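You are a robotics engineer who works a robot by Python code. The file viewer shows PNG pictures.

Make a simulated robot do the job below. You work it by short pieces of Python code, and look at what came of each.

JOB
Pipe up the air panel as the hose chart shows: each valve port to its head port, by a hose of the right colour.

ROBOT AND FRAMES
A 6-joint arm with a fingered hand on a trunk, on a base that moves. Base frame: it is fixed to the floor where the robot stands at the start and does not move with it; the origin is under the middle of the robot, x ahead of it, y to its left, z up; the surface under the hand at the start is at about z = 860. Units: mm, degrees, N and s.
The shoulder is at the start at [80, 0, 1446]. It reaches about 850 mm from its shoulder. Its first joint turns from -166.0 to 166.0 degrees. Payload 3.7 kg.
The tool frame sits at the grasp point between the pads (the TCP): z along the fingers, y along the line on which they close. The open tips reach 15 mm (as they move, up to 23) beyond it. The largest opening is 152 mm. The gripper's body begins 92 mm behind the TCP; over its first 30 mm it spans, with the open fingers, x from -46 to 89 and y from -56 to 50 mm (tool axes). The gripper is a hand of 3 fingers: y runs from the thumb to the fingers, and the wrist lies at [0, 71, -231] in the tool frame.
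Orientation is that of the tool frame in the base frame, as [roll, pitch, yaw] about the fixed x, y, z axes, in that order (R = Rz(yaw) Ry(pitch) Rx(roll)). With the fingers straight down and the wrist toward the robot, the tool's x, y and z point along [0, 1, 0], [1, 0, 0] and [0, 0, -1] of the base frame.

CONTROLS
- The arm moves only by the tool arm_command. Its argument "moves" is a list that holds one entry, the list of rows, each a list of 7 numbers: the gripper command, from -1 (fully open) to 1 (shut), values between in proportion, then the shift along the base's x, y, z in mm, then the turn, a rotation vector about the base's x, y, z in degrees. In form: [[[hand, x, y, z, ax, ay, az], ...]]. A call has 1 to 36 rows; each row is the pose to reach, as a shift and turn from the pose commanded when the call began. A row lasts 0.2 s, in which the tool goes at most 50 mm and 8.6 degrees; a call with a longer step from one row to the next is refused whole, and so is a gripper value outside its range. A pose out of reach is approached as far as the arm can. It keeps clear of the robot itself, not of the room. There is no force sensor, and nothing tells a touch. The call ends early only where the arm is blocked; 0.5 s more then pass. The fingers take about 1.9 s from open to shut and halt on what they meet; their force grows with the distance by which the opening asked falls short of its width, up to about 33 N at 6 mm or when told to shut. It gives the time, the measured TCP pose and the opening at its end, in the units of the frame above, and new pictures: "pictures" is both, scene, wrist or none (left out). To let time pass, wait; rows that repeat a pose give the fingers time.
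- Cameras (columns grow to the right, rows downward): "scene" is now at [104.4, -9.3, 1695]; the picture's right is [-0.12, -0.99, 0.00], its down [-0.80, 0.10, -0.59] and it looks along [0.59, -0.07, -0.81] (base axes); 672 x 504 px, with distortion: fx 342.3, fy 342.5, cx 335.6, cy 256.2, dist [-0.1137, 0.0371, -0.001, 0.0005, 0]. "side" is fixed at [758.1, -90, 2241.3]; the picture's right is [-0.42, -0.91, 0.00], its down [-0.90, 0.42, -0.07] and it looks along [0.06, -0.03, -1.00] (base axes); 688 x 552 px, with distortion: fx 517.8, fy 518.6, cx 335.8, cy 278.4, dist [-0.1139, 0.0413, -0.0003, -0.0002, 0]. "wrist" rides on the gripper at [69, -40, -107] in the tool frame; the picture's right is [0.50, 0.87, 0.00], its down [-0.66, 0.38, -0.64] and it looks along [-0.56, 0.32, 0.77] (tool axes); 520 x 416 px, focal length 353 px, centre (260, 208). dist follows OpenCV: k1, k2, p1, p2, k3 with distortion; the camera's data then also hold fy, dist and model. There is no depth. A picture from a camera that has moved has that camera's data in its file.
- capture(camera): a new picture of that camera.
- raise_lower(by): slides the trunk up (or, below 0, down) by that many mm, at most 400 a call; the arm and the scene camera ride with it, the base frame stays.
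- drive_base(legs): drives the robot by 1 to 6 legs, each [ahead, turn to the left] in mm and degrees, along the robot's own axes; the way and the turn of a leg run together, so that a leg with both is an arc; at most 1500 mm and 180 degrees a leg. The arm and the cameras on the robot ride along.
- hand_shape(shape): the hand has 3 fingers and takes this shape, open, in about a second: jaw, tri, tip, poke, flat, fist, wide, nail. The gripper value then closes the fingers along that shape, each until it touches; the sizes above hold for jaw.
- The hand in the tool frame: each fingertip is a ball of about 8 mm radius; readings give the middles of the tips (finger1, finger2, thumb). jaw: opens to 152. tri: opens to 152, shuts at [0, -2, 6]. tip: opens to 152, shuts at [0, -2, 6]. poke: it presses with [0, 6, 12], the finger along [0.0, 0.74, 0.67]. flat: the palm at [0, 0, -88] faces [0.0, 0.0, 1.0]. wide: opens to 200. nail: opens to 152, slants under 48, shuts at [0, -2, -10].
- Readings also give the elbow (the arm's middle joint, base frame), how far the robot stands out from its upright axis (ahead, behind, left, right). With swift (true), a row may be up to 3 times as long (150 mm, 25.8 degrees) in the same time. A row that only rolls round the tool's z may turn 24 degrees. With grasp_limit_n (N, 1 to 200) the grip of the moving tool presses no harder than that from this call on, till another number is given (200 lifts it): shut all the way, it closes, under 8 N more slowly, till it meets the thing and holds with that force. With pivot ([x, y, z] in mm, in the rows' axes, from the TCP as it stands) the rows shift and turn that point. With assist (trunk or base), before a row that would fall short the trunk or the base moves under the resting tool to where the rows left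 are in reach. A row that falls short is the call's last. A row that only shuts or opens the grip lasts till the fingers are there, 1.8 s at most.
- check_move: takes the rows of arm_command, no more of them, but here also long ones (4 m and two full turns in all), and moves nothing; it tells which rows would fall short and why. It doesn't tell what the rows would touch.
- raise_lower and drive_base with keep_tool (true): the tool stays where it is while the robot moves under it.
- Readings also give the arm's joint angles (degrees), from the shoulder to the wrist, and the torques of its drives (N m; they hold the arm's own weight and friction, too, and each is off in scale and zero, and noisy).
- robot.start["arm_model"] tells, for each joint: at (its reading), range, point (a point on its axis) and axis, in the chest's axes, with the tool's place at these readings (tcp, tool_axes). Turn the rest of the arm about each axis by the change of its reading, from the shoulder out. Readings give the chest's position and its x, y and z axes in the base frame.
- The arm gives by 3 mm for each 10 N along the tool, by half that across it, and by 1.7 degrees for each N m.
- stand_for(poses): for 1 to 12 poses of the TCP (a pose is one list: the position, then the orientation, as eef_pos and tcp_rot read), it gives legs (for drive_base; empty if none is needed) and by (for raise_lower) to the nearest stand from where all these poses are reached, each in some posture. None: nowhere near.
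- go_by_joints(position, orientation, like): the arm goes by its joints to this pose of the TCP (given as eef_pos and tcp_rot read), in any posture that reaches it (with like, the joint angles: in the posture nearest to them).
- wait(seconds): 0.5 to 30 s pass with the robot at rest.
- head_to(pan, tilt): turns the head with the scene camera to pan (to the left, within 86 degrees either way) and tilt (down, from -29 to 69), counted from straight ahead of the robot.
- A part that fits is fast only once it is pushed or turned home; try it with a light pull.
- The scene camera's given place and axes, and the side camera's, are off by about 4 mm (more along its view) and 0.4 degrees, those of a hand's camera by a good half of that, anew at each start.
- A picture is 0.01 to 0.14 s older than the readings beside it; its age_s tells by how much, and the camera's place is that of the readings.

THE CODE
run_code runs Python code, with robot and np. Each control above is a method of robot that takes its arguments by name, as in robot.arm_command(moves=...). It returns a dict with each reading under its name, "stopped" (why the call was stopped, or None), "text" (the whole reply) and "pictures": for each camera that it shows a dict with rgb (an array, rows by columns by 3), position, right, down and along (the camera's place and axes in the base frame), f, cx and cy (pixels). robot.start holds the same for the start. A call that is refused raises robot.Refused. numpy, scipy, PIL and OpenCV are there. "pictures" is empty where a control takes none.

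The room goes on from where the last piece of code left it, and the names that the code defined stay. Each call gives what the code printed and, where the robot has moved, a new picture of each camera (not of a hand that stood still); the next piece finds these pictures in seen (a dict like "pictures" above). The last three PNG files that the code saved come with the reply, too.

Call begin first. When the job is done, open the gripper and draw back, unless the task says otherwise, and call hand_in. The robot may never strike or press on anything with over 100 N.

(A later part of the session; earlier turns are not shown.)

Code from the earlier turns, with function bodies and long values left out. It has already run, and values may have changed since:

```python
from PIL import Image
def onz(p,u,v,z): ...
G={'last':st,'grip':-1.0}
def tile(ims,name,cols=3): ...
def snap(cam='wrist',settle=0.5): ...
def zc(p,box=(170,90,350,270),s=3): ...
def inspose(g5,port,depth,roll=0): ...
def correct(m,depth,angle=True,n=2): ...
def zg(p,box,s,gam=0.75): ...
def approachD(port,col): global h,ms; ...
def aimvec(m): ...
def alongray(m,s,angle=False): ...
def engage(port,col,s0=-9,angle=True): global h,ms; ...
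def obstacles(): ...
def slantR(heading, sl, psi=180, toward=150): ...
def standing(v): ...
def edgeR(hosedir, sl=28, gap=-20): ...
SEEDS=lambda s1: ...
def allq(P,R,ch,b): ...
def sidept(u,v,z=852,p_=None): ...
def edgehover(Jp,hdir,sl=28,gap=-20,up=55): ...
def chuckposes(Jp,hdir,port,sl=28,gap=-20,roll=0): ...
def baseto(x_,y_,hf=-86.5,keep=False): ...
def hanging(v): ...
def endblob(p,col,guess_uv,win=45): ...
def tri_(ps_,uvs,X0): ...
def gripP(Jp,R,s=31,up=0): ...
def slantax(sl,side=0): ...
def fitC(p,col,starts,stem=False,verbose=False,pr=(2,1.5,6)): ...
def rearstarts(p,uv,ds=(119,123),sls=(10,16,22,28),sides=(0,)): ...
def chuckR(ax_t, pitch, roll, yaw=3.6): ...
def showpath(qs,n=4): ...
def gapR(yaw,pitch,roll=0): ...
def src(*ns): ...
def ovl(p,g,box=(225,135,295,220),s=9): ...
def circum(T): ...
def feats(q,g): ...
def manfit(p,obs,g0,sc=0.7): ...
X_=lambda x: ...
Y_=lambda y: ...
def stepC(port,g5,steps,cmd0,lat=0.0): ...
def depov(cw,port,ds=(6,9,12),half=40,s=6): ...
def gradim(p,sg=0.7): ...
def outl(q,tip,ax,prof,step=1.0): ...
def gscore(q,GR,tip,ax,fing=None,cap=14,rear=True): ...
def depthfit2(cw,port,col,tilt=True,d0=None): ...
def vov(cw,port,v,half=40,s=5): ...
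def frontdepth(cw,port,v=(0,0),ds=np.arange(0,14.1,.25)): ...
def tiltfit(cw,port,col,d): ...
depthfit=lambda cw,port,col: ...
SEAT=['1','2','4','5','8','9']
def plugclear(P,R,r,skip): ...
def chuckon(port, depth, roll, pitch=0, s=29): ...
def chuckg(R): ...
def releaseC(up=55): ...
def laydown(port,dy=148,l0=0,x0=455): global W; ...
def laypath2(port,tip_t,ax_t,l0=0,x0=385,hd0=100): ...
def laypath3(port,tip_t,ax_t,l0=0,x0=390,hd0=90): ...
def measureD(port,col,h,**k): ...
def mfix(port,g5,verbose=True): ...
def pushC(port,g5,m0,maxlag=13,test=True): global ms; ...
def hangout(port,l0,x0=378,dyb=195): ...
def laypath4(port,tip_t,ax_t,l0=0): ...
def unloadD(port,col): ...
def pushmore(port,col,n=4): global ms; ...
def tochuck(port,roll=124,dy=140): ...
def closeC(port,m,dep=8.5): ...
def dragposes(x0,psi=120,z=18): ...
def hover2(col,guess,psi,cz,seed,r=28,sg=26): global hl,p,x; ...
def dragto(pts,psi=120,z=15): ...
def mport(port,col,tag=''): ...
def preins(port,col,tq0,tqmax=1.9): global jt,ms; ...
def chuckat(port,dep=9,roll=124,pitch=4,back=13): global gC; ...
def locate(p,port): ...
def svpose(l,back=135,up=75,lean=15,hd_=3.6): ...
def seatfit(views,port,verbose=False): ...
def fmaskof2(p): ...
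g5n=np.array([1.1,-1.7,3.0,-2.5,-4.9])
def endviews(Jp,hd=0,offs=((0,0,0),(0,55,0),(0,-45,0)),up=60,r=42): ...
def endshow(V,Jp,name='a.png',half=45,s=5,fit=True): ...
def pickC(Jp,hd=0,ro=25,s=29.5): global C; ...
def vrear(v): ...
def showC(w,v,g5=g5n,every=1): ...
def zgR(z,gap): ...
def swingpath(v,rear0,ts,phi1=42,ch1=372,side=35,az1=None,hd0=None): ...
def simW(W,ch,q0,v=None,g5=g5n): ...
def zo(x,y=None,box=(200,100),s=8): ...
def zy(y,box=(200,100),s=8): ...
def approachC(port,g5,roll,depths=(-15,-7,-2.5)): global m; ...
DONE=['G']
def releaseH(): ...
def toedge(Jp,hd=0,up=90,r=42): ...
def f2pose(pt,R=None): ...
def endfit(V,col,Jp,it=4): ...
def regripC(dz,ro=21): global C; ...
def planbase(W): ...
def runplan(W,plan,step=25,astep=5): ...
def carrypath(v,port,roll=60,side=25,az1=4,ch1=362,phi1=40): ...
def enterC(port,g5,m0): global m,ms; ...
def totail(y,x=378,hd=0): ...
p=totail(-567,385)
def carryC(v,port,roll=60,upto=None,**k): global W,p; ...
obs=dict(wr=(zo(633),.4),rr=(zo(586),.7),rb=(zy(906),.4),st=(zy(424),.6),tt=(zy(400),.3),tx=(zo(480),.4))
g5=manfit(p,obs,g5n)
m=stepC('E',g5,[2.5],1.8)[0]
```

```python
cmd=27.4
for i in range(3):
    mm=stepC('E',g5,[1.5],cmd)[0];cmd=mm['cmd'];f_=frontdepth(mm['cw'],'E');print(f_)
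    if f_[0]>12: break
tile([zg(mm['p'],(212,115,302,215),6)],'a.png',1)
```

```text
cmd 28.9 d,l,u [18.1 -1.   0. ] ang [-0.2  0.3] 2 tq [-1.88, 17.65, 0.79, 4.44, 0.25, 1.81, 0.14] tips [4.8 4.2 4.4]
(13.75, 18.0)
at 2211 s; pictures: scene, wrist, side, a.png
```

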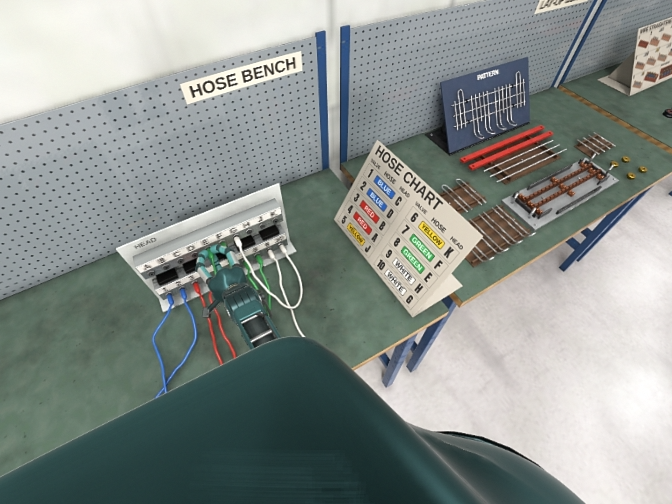

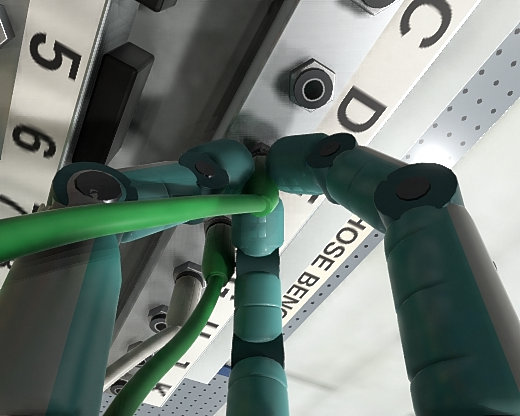

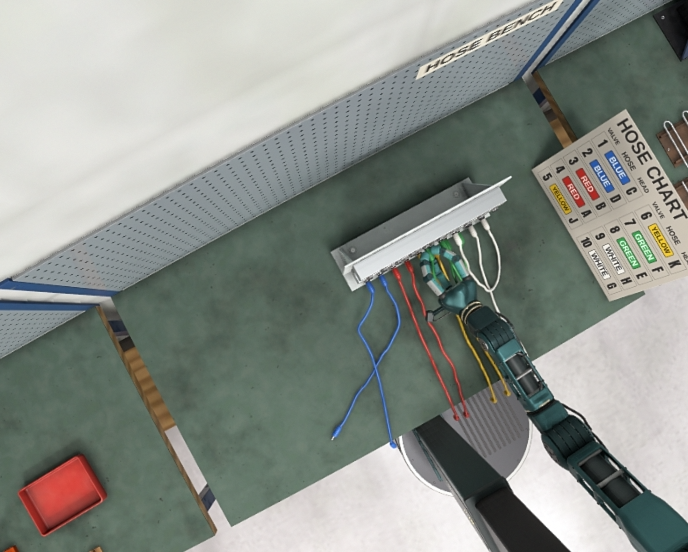

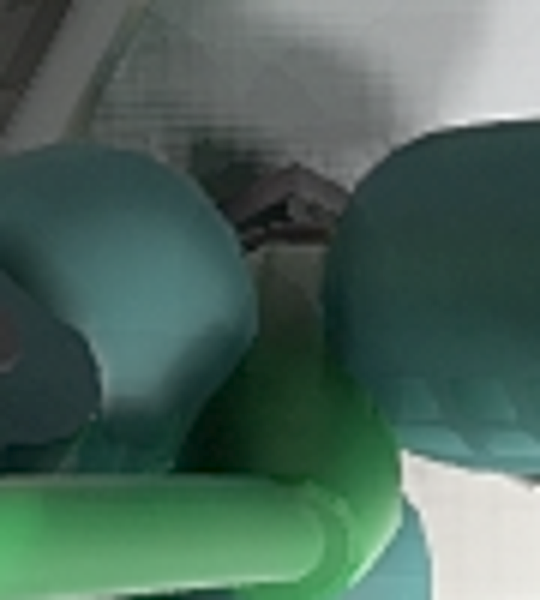

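```python
ms=stepC('E',g5,[-11.5,-5.5,4.5],cmd);fd=[frontdepth(k['cw'],'E') for k in ms];print(fd)
if fd[1][0]>12:
    DONE.append('E');releaseH();p=totail(-510,373)
def pushH(port,g5,m0,maxlag=16.5):
    global ms
    ms=[m0];cmd=m0.get('cmd',m0['e'][0]);ok_=False
    while cmd-ms[-1]['e'][0]<maxlag and cmd<32:
        mm=stepC(port,g5,[2.5 if cmd<20 else 1.8],cmd)[0];cmd=mm['cmd'];ms.append(mm);f_=frontdepth(mm['cw'],port)
        if cmd>15 and f_[0]>12 and mm['e'][0]>12 and mm['e'][0]-ms[-2]['e'][0]>2.0: ok_=True;break
        if np.abs(mm['e'][1:]).max()>3 or G['last']['joint torques'][1]>21.5: break
    n1=len(ms)
    if ok_:
        lag=cmd-ms[-1]['e'][0];ms+=stepC(port,g5,[1.0,-1.5-lag,-5.5,4.5],cmd)
    sel=[ms[0],ms[max(0,n1-2)],ms[n1-1]]+ms[n1+1:] if ok_ else ms[-6:]
    fd=[frontdepth(k['cw'],port)[0] for k in ms];print('front',fd)
    tile([zg(k['p'],(212,115,302,215),4) for k in sel],'c.png',3);return ok_ and fd[-2]>12
def enterC(port,g5,m0):
    global m,ms
    m=m0
    for i in range(3):
        if np.hypot(*m['e'][1:])<0.6: break
        correct(m,-2.0,angle=False);m=mfix(port,g5)
    d=(3.2-m['e'][0])/2;ms=[m]+stepC(port,g5,[d,d],m['e'][0]);m=ms[-1];tile([k['im'] for k in ms],'b.png',3)
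    return m['cmd']-m['e'][0]<1.8
```

```text
cmd 17.4 d,l,u [16.9 -1.   0.7] ang [-0.3  0.3] 2 tq [-2.04, 10.9, 1.14, 3.79, 0.34, 1.04, -0.05] tips [4.8 5.4 4.4]
cmd 11.9 d,l,u [16.3 -0.8  1.1] ang [-0.4  0.4] 2 tq [-2.54, 7.7, 0.88, 3.02, 0.26, 0.4, -0.08] tips [4.8 5.4 4.4]
cmd 16.4 d,l,u [16.6 -0.8  0.9] ang [-0.3  0.4] 2 tq [-2.96, 11.25, 1.11, 2.87, 0.26, 0.73, -0.01] tips [4.8 5.4 4.4]
[(13.5, 23.9), (13.5, 23.4), (13.5, 24.5)]
base [136.3, -483.3, -86.1]
[-73. -34.   0. 118.  57. -60.  73.] {'margin': 18.6, 'err': 0.0, 'maxjump': 4.3, 'q': array([-73.16, -34.44,   0.  , 118.24,  56.88, -60.39,  73.32]), 'clear': (51.6, 'table', 'f2tip')}
at 2228 s; pictures: scene, wrist, side, a.png
```

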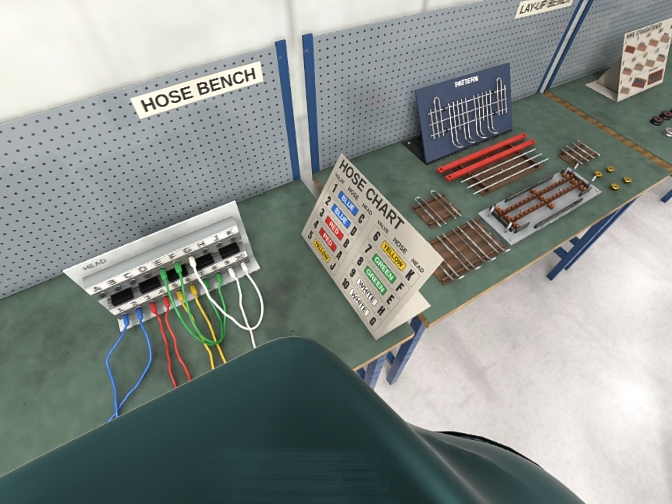

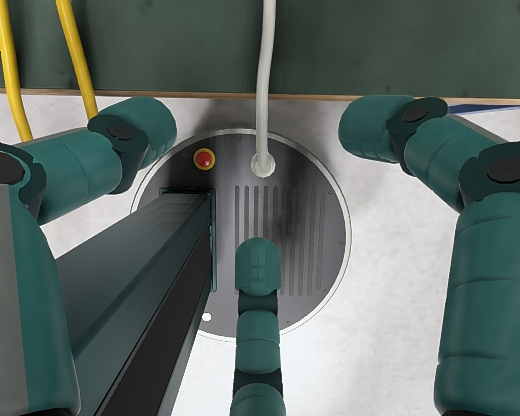

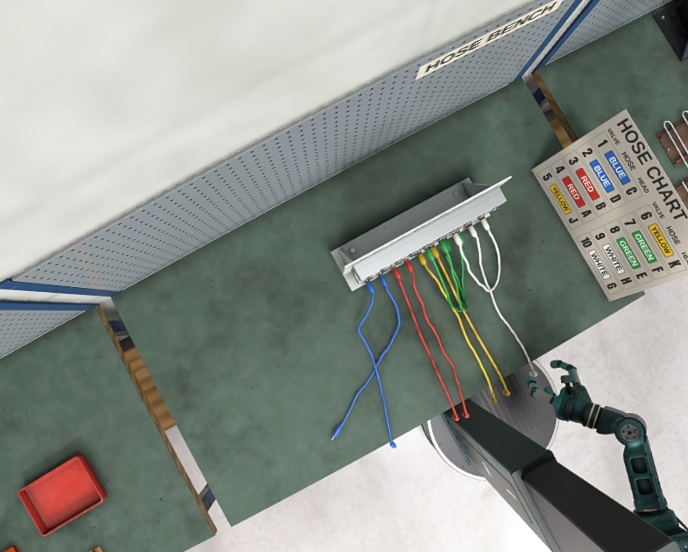

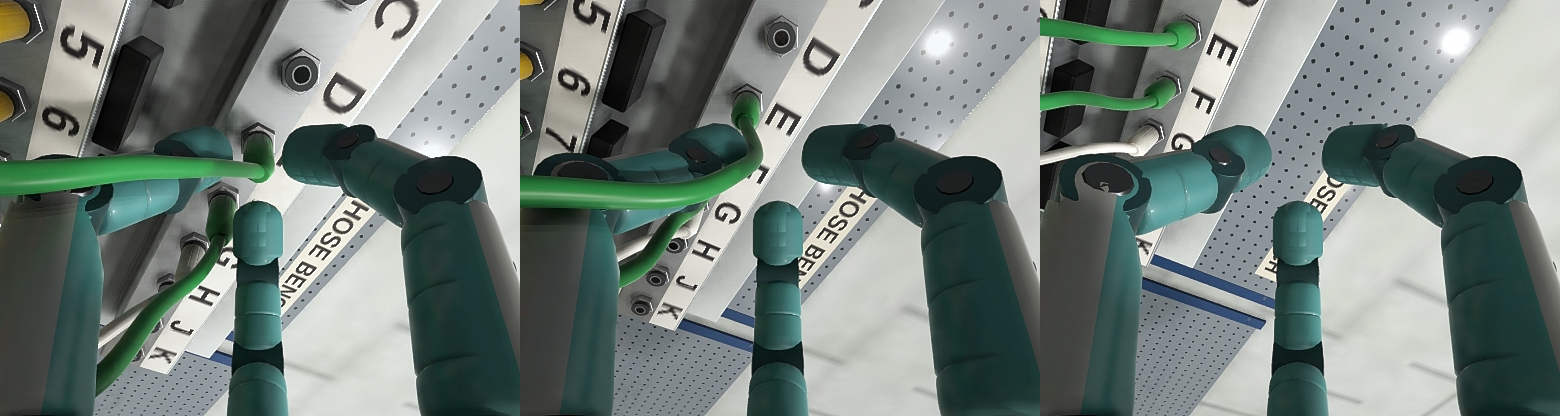

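```python
Jp=onz(p,262,168,856);print(Jp)
V=endviews(Jp,hd=0,offs=((0,-25,0),(0,45,0),(0,0,0)));Jp=endfit(V,'white',Jp);Image.open('a.png').save('b.png')
pickC(Jp,hd=0,ro=24,s=27)
```

```text
[ 372.96 -509.3   856.  ]
-> [ 374.  -510.6  854.5] [-1.   2.3 -0.4  0.3  1.4 -2.7]
-> [ 373.9 -510.6  854.4] [-0.8  2.4 -0.3  0.3  1.2 -2.7]
-> [ 373.9 -510.6  854.4] [-0.9  2.3 -0.3  0.3  1.2 -2.7]
-> [ 373.9 -510.6  854.5] [-0.9  2.3 -0.4  0.3  1.3 -2.7]
5 [[13.8, 6.5, 6.7], [-12.6, 6.2, 5.2], [1.0, -11.8, 6.2]] 10.1
10 [[11.4, 7.2, 5.1], [-11.7, 7.2, 6.1], [0.0, -10.5, 5.9]] 9.0
18 [[11.4, 7.2, 5.1], [-11.7, 7.2, 6.1], [-0.7, -9.1, 6.1]] 9.1
at 2239 s; pictures: scene, wrist, side, b.png, a.png
```

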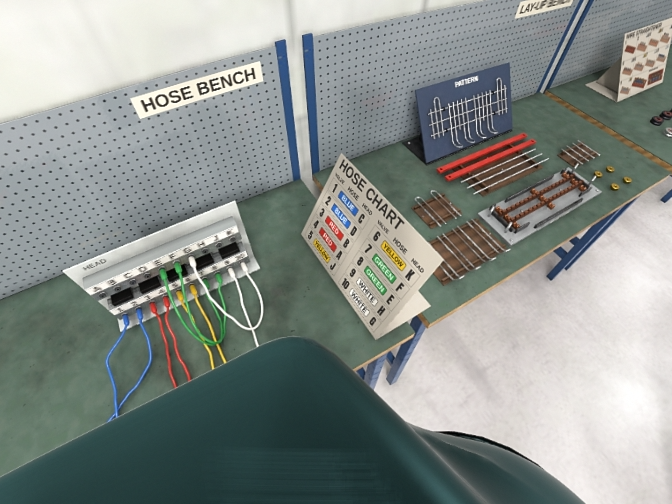

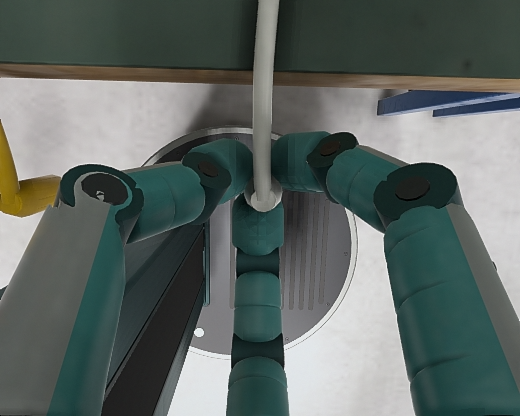

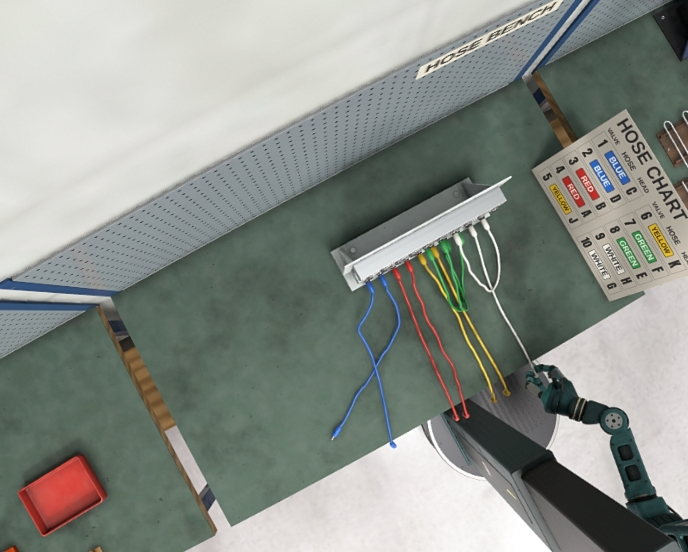

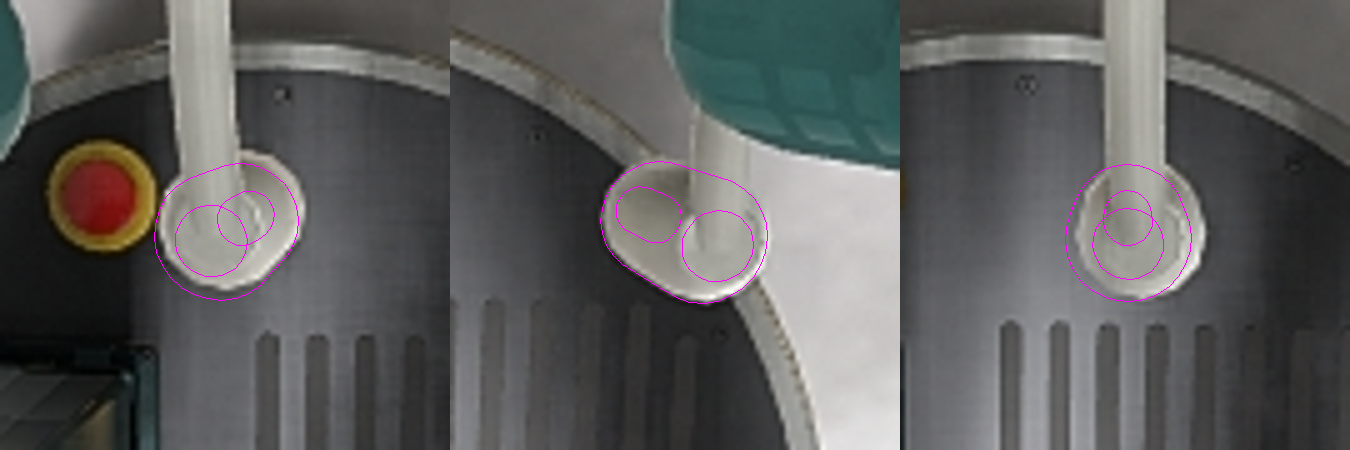

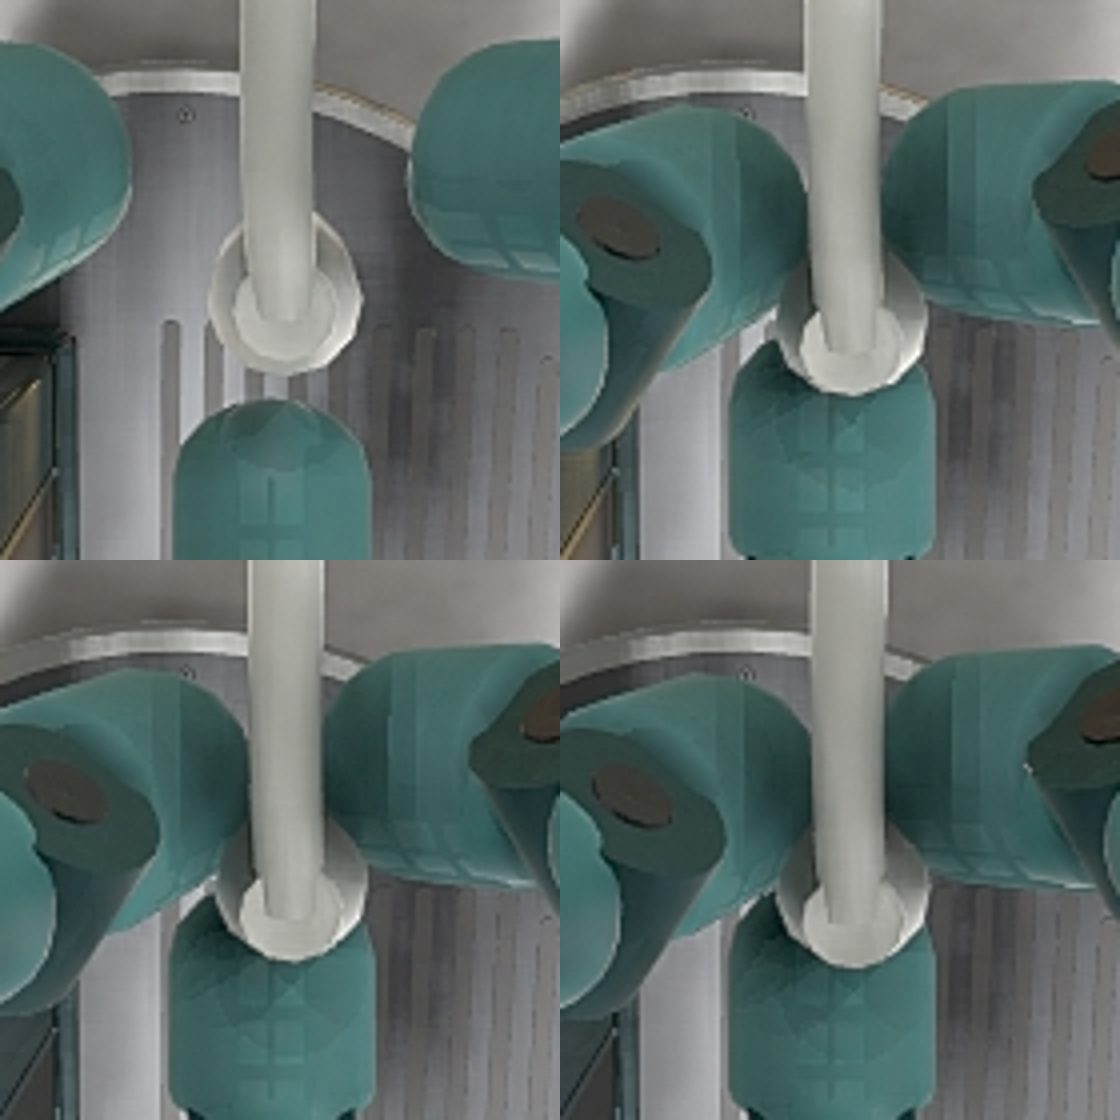

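```python
carryC('9','H',az1=3,ch1=350,phi1=39)
```

```text
[(0, 0, 5), (np.int64(-70), 4, 17)]
[[ 11.4   7.2   5.1]
 [-11.7   7.2   6.1]
 [ -0.1 -10.    3.8]] (['H'], array([-1.23,  0.38,  1.55, -0.  ,  0.  ,  0.  ]), 0.00010152649627276652) [134.0, -412.2, -86.2]
at 2257 s; pictures: scene, wrist, side, b.png, a.png
```

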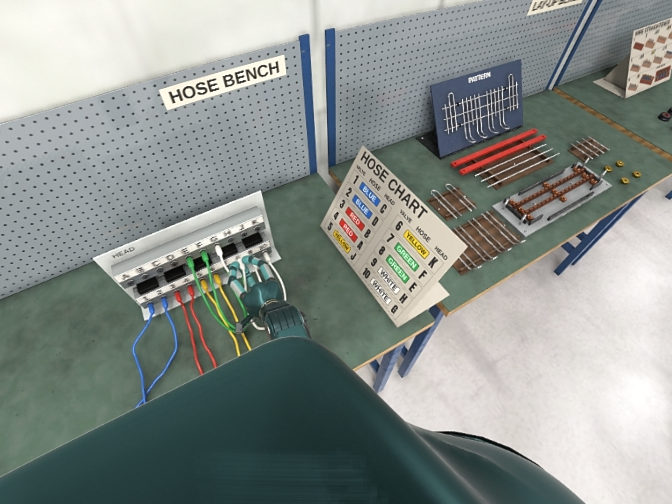

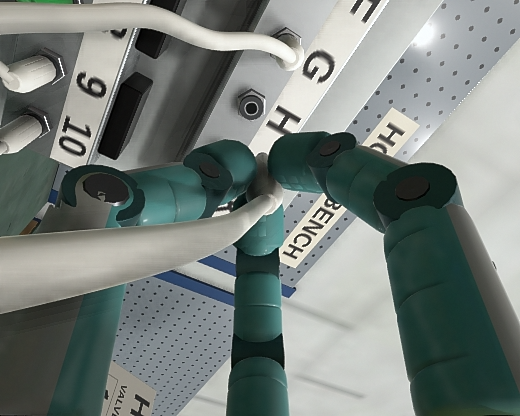

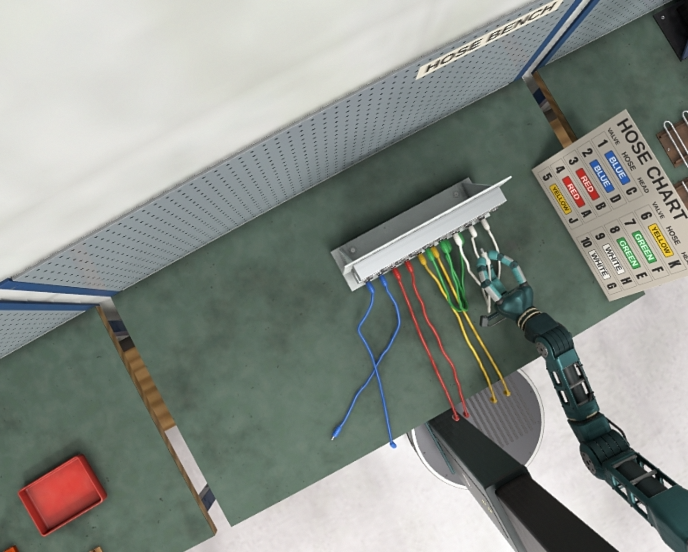

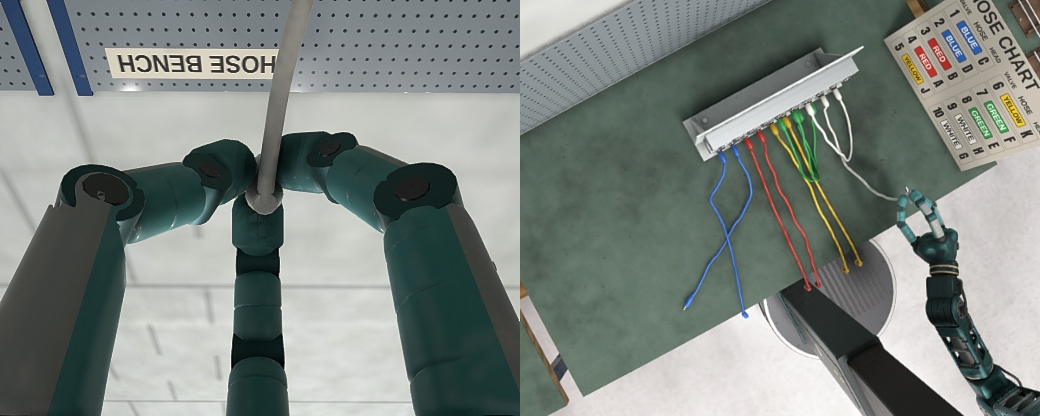

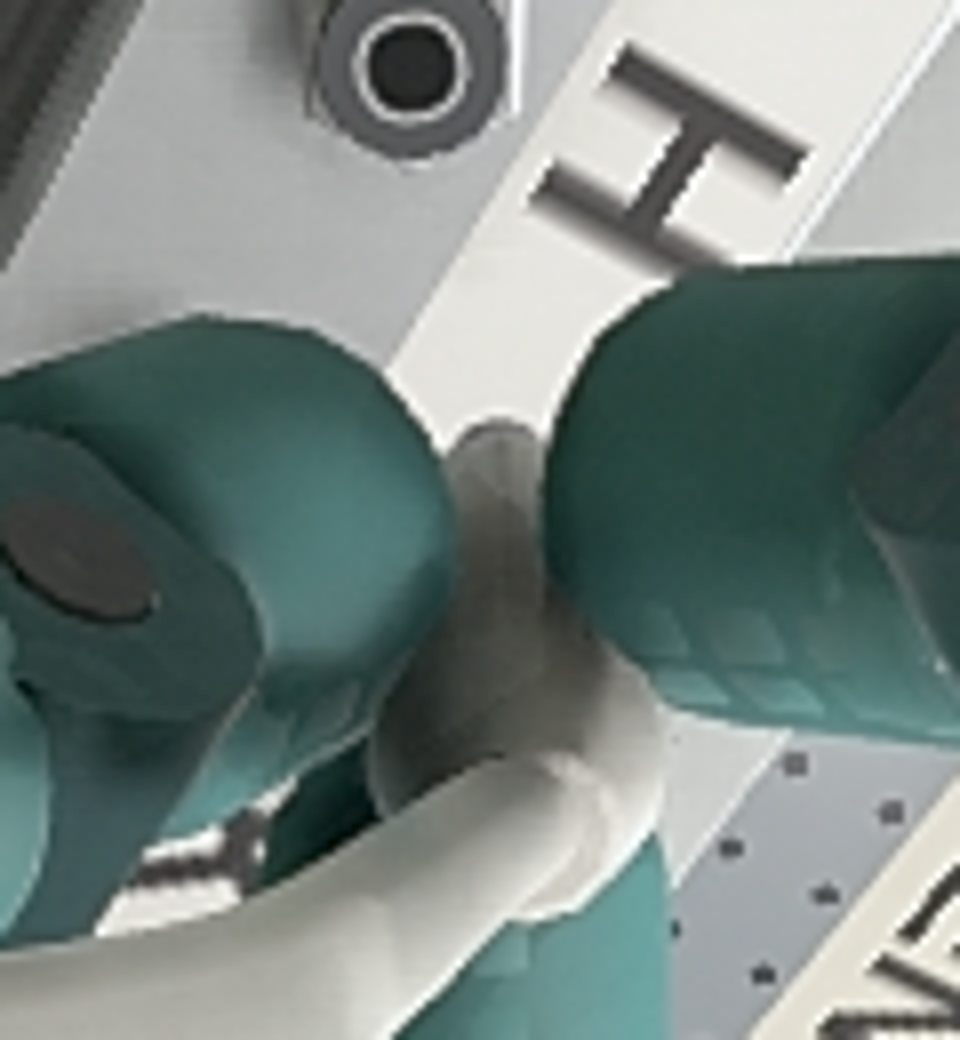

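```python
obs=dict(wl=(zo(368),.4),wr=(zo(668),.4),rb=(zy(922),.4),st=(zy(436),.6),tt=(zy(419),.3),tx=(zo(499),.4))
g5=manfit(p,obs,g5n);print(g5)
Image.fromarray(ovl(p,g5,(220,135,300,225),8)).save('c.png')
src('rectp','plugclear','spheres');print(SEAT)
```

```text
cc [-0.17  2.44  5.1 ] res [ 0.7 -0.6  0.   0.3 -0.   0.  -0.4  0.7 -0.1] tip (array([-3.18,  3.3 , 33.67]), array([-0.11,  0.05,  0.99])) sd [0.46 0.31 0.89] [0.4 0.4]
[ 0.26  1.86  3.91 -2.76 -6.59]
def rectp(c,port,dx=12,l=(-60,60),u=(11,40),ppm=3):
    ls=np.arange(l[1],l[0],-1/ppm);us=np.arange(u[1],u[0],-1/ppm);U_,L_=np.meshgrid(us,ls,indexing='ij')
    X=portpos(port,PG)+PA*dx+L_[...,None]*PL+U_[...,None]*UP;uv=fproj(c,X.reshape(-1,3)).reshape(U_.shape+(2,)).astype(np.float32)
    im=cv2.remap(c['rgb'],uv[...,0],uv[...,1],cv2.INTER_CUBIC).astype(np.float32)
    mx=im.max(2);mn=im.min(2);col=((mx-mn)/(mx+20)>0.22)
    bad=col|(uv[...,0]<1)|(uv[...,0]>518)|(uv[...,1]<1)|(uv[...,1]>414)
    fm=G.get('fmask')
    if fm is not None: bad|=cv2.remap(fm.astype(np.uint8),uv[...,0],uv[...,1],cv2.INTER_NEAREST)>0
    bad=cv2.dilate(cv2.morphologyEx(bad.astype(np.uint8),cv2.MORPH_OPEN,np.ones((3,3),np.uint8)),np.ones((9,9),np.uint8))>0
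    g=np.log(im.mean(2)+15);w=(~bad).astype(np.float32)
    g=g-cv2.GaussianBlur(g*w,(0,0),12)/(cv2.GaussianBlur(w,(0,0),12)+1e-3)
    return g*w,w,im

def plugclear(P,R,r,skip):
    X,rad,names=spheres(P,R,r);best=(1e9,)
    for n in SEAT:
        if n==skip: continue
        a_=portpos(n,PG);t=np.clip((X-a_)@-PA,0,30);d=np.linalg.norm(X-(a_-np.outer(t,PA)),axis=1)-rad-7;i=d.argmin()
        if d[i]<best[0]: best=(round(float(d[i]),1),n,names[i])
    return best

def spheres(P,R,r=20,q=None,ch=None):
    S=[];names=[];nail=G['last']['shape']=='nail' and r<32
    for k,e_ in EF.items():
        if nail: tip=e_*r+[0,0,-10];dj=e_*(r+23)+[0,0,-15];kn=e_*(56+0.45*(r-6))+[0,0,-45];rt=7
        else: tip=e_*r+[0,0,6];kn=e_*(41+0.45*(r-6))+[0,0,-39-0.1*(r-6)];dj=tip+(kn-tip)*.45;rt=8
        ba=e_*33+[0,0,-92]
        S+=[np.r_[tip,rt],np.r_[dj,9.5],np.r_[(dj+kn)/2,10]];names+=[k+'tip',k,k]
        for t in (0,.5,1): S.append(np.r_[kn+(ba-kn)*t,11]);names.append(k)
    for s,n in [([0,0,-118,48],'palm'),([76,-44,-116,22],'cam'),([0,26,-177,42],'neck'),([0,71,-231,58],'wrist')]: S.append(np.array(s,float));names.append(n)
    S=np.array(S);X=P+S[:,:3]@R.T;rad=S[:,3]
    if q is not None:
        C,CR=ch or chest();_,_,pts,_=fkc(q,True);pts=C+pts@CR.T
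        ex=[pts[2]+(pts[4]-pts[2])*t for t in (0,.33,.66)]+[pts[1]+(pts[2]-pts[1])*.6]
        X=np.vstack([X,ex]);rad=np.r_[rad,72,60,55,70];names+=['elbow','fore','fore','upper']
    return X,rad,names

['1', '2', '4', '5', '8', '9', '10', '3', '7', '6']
at 2257 s; pictures: c.png
```

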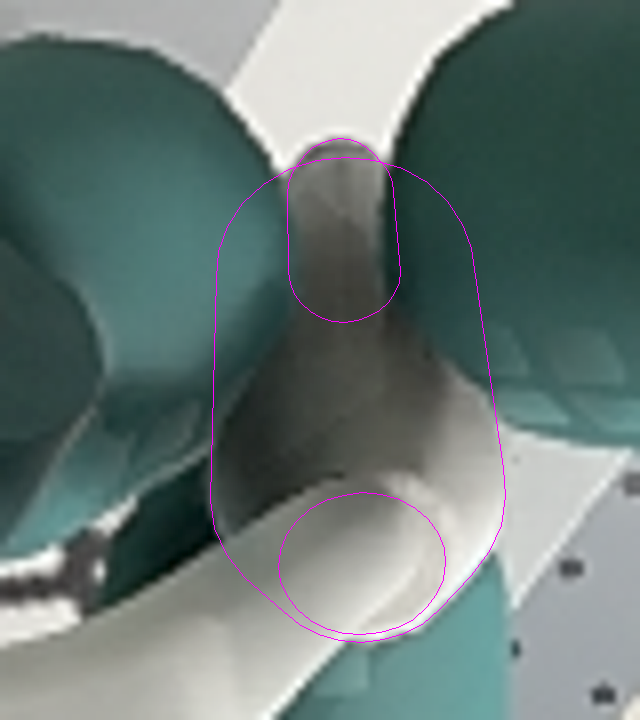

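```python
SEAT+=['G','F','E']
for ro in (45,60,68,75,85): print(ro,plugclear(*inspose(g5,'H',15,ro),12,'H'),plugclear(*inspose(g5,'H',14,ro),20,'H'))
G['off']=np.array([-1.2,0.5,1.4]);m=approachC('H',g5,70)
```

```text
45 (1.0, 'G', 'f1') (-2.1, 'G', 'f1')
60 (5.7, 'G', 'f1') (4.6, 'G', 'f1')
68 (8.7, 'G', 'f1') (8.5, 'G', 'f1')
75 (11.5, 'G', 'f1') (11.5, 'G', 'f1tip')
85 (15.6, 'G', 'f1') (14.7, 'G', 'f1tip')
d,l,u [-28.   -0.1   0.5] ang [-0.3  0.1] ['H'] off [-1.3  0.   1.4  0.   0.  -0. ] tq [-0.92, 9.71, 0.88, 4.23]
d,l,u [-13.7  -0.6  -0.1] ang [-0.4  0.2] ['H', 'K'] off [-0.6 -0.3 -0.9 -0.   0.   0. ] tq [-1.38, 9.85, 1.0, 4.43]
d,l,u [-7.  -0.2  0. ] ang [-0.3  0.2] ['H', 'K'] off [ 0.2  0.1  1.2 -0.1 -0.   0. ] tq [-0.96, 10.6, 0.87, 3.95]
d,l,u [-3.3  0.9 -0.6] ang [-0.3  0.1] ['K'] off [-0.6  0.   1.6 -0.  -0.  -0. ] tq [-1.3, 10.55, 1.21, 3.85]
at 2262 s; pictures: scene, wrist, side, a.png
```

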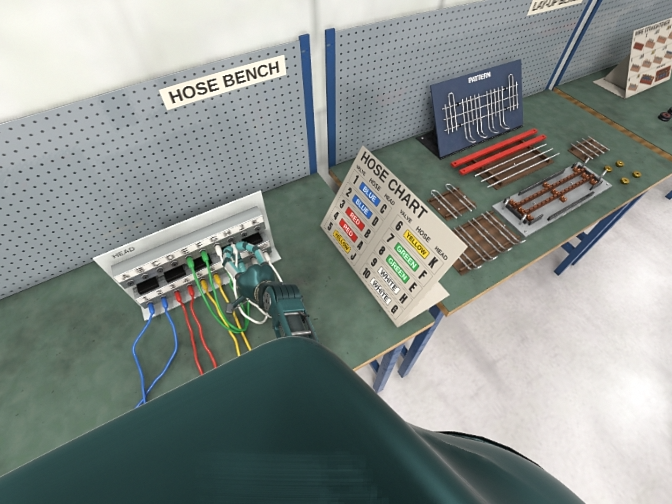

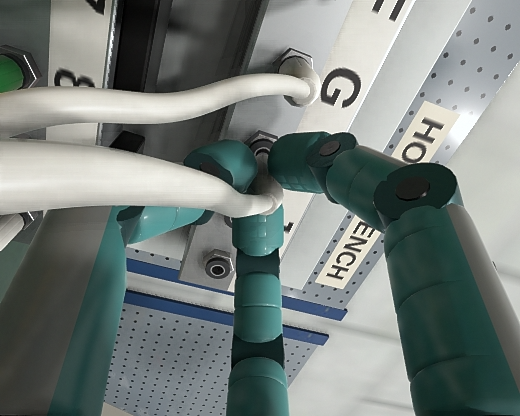

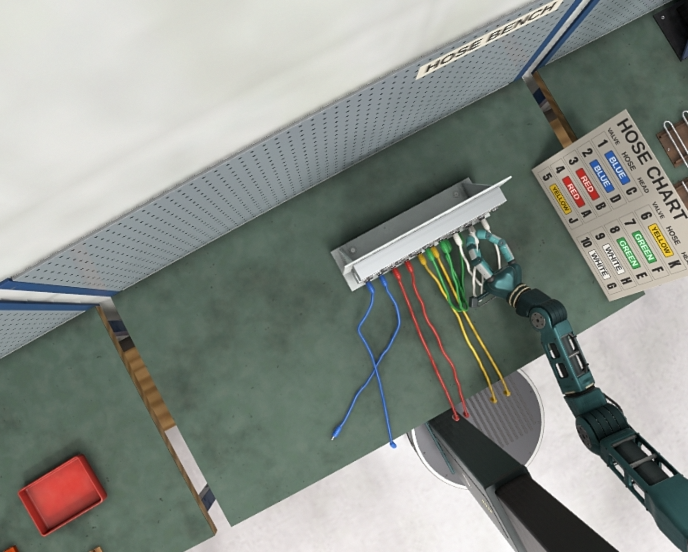

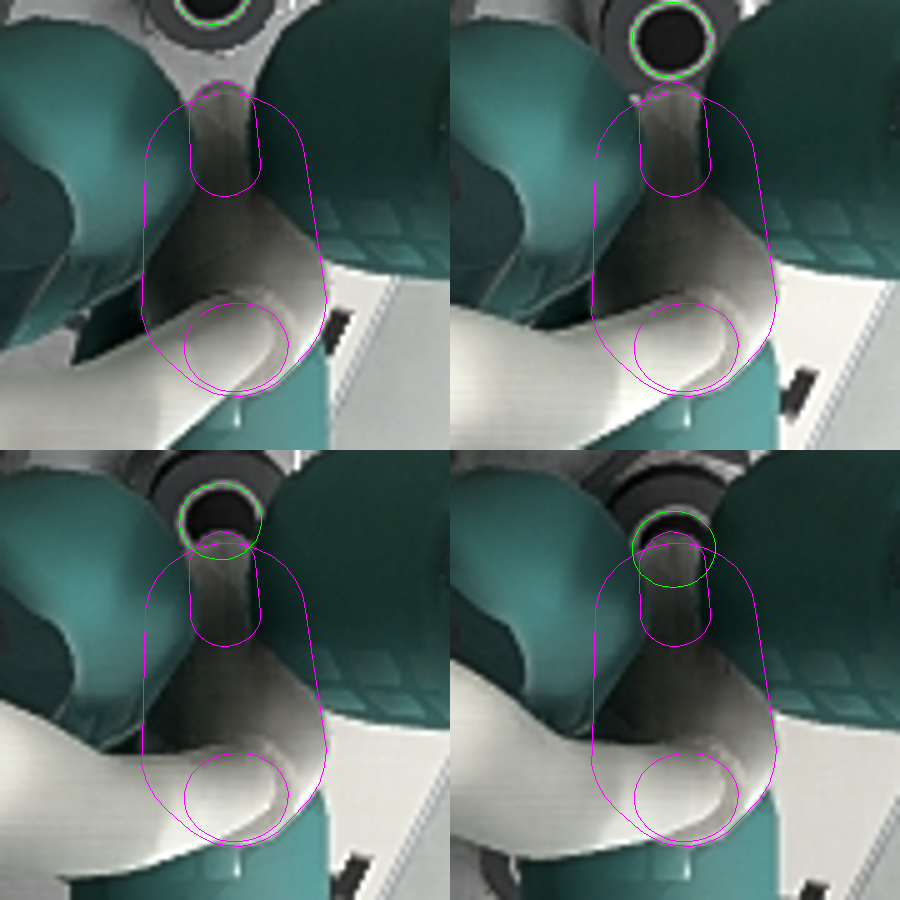

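```python
if enterC('H',g5,m): ok=pushH('H',g5,m);print(ok)
```

```text
d,l,u [-1.7 -0.2  0.3] ang [-0.3  0.1] ['K'] off [-0.8 -0.1  2.6 -0.  -0.  -0. ] tq [-0.39, 10.9, 0.68, 3.86]
cmd 0.7 d,l,u [ 1.9 -0.9  0.6] ang [-0.3  0.2] 1 tq [-0.89, 11.03, 1.48, 4.17, 0.31, 1.11, 0.21] tips [5.1 6.1 3.8]
cmd 3.2 d,l,u [ 3.8 -0.5  0.6] ang [-0.4  0.2] 1 tq [-0.76, 11.75, 1.27, 4.32, 0.48, 1.32, 0.18] tips [5.1 6.1 4.9]
cmd 5.7 d,l,u [ 6.1 -1.5  0.5] ang [-0.3  0.2] 1 tq [-0.72, 11.8, 0.06, 4.4, 0.44, 1.39, 0.27] tips [6.1 6.  5.3]
cmd 8.2 d,l,u [ 7.2 -1.3  0.3] ang [-0.4  0.2] 1 tq [-0.53, 13.05, 1.72, 4.49, 0.49, 1.37, 0.17] tips [6.1 4.6 5.3]
cmd 10.7 d,l,u [ 7.9 -0.3  0.5] ang [-0.3  0.2] 1 tq [-1.17, 13.38, 1.09, 4.17, 0.51, 1.41, 0.22] tips [6.1 4.6 5.3]
cmd 13.2 d,l,u [ 9.1 -0.2  0.2] ang [-0.3  0.1] 1 tq [-0.51, 15.41, 0.56, 5.14, 0.54, 1.63, 0.26] tips [4.4 4.6 5.3]
cmd 15.7 d,l,u [9.6 0.1 0. ] ang [-0.3  0.2] 1 tq [-1.81, 16.35, 0.65, 5.35, 0.6, 1.8, 0.31] tips [5.1 4.6 5.3]
cmd 18.2 d,l,u [12.3 -1.4 -0.1] ang [-0.3  0.1] 1 tq [-1.3, 16.84, 1.19, 5.71, 0.51, 1.98, 0.28] tips [5.1 4.6 5.3]
cmd 20.7 d,l,u [15.7 -1.   0. ] ang [-0.3  0.1] 1 tq [-1.57, 15.71, 1.52, 5.81, 0.57, 1.68, 0.21] tips [5.1 4.6 5.3]
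cmd 21.7 d,l,u [15.9 -1.  -0.1] ang [-0.3  0.2] 1 tq [-2.15, 15.98, 0.47, 5.03, 0.46, 1.58, 0.25] tips [5.1 4.6 5.3]
cmd 15.2 d,l,u [15.2 -1.   0.4] ang [-0.4  0.1] 1 tq [-1.97, 12.56, 0.99, 3.94, 0.48, 0.99, 0.03] tips [5.1 4.6 5.3]
cmd 9.7 d,l,u [14.4 -0.8  0.6] ang [-0.4  0.2] 1 tq [-1.34, 9.62, 0.71, 3.93, 0.35, 0.7, -0.02] tips [5.9 6.  5.3]
cmd 14.2 d,l,u [14.6 -1.1  0.6] ang [-0.4  0.2] 1 tq [-1.01, 11.33, 1.26, 4.3, 0.46, 1.01, 0.16] tips [6.  6.  5.3]
front [7.0, 6.0, 6.75, 7.5, 8.0, 8.75, 8.25, 12.5, 12.5, 12.5, 12.75, 12.5]
True
at 2280 s; pictures: scene, wrist, side, b.png, c.png
```

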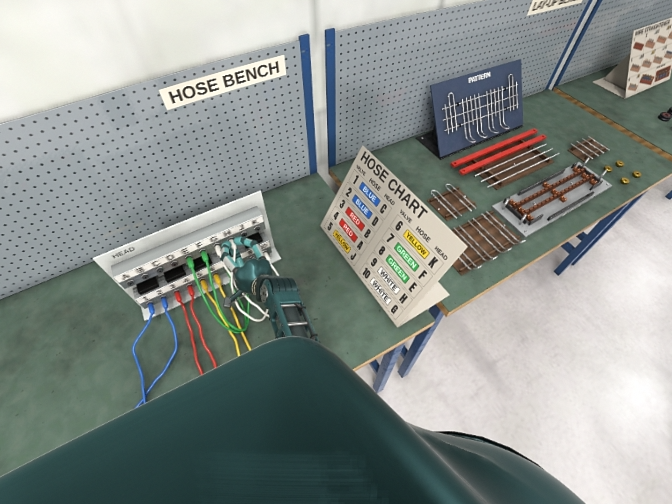

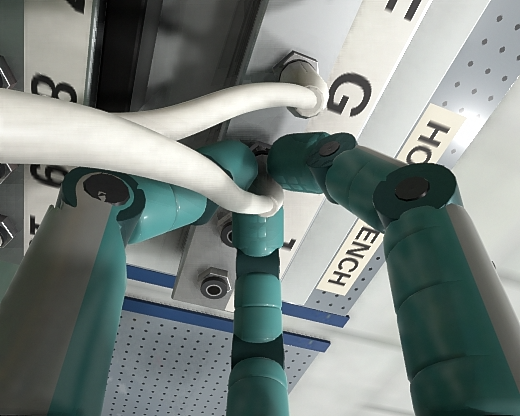

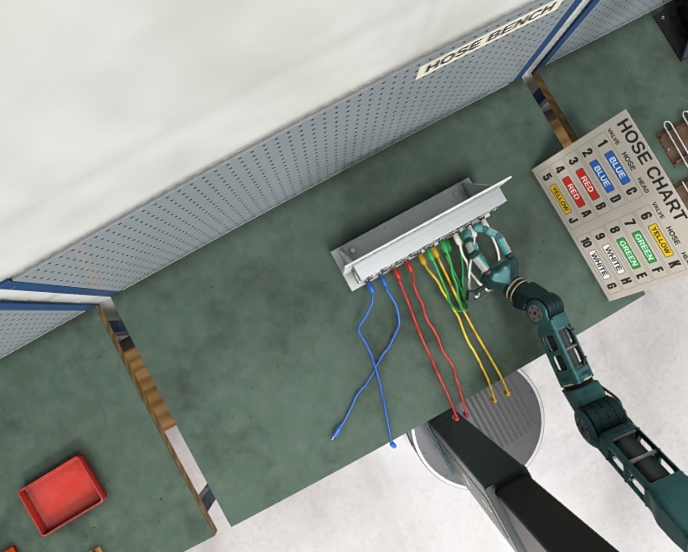

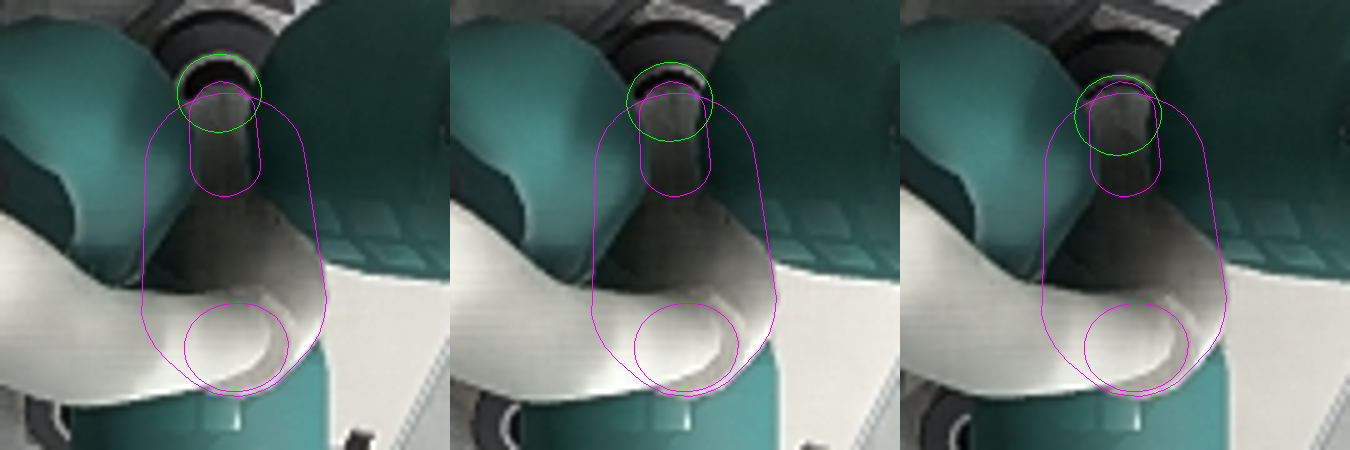

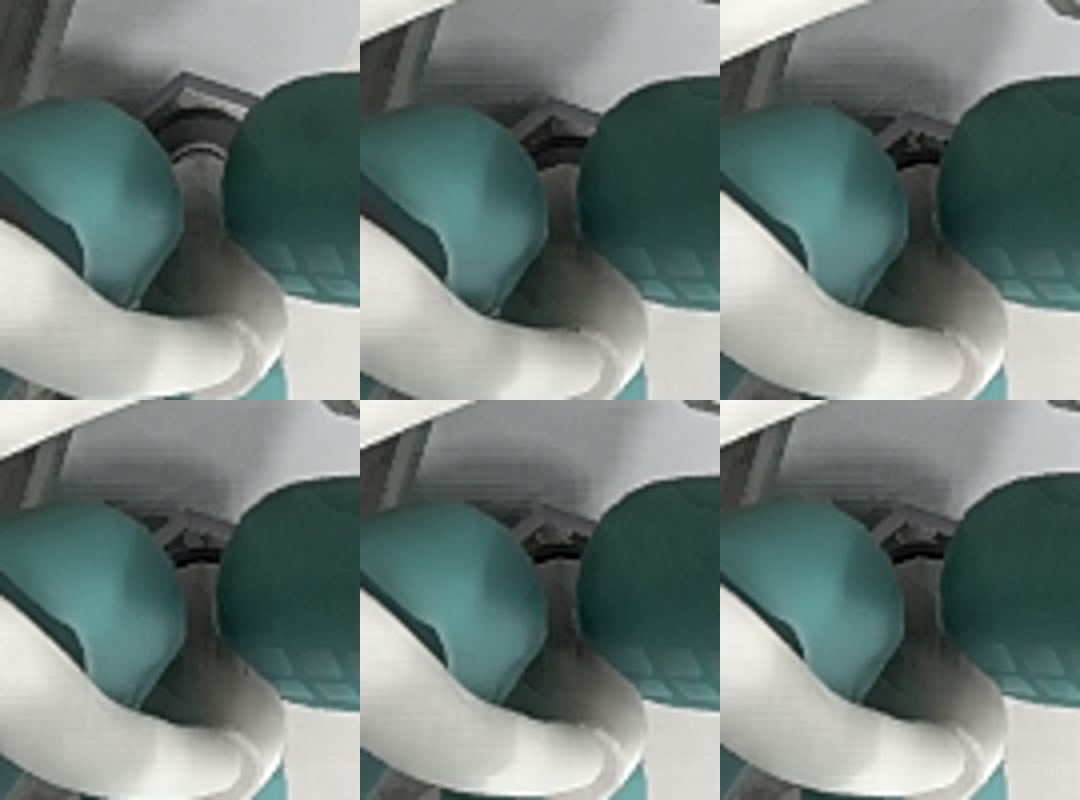

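```python
DONE.append('H');SEAT.append('H');releaseH();p=totail(-385,362)
s1=snap('side',0);s2=snap('scene',0)
tile([zc(s1,(400,195,540,335),6),zc(s2,(170,225,310,365),6)],'b.png',2)
```

```text
base [135.4, -352.3, -86.3]
[-70. -35.   0. 118.  58. -63.  71.] {'margin': 18.7, 'err': 0.0, 'maxjump': 4.3, 'q': array([-70.06, -34.58,   0.  , 118.17,  57.64, -62.93,  71.23]), 'clear': (53.2, 'table', 'f2tip')}
at 2294 s; pictures: scene, wrist, side, a.png, b.png
```

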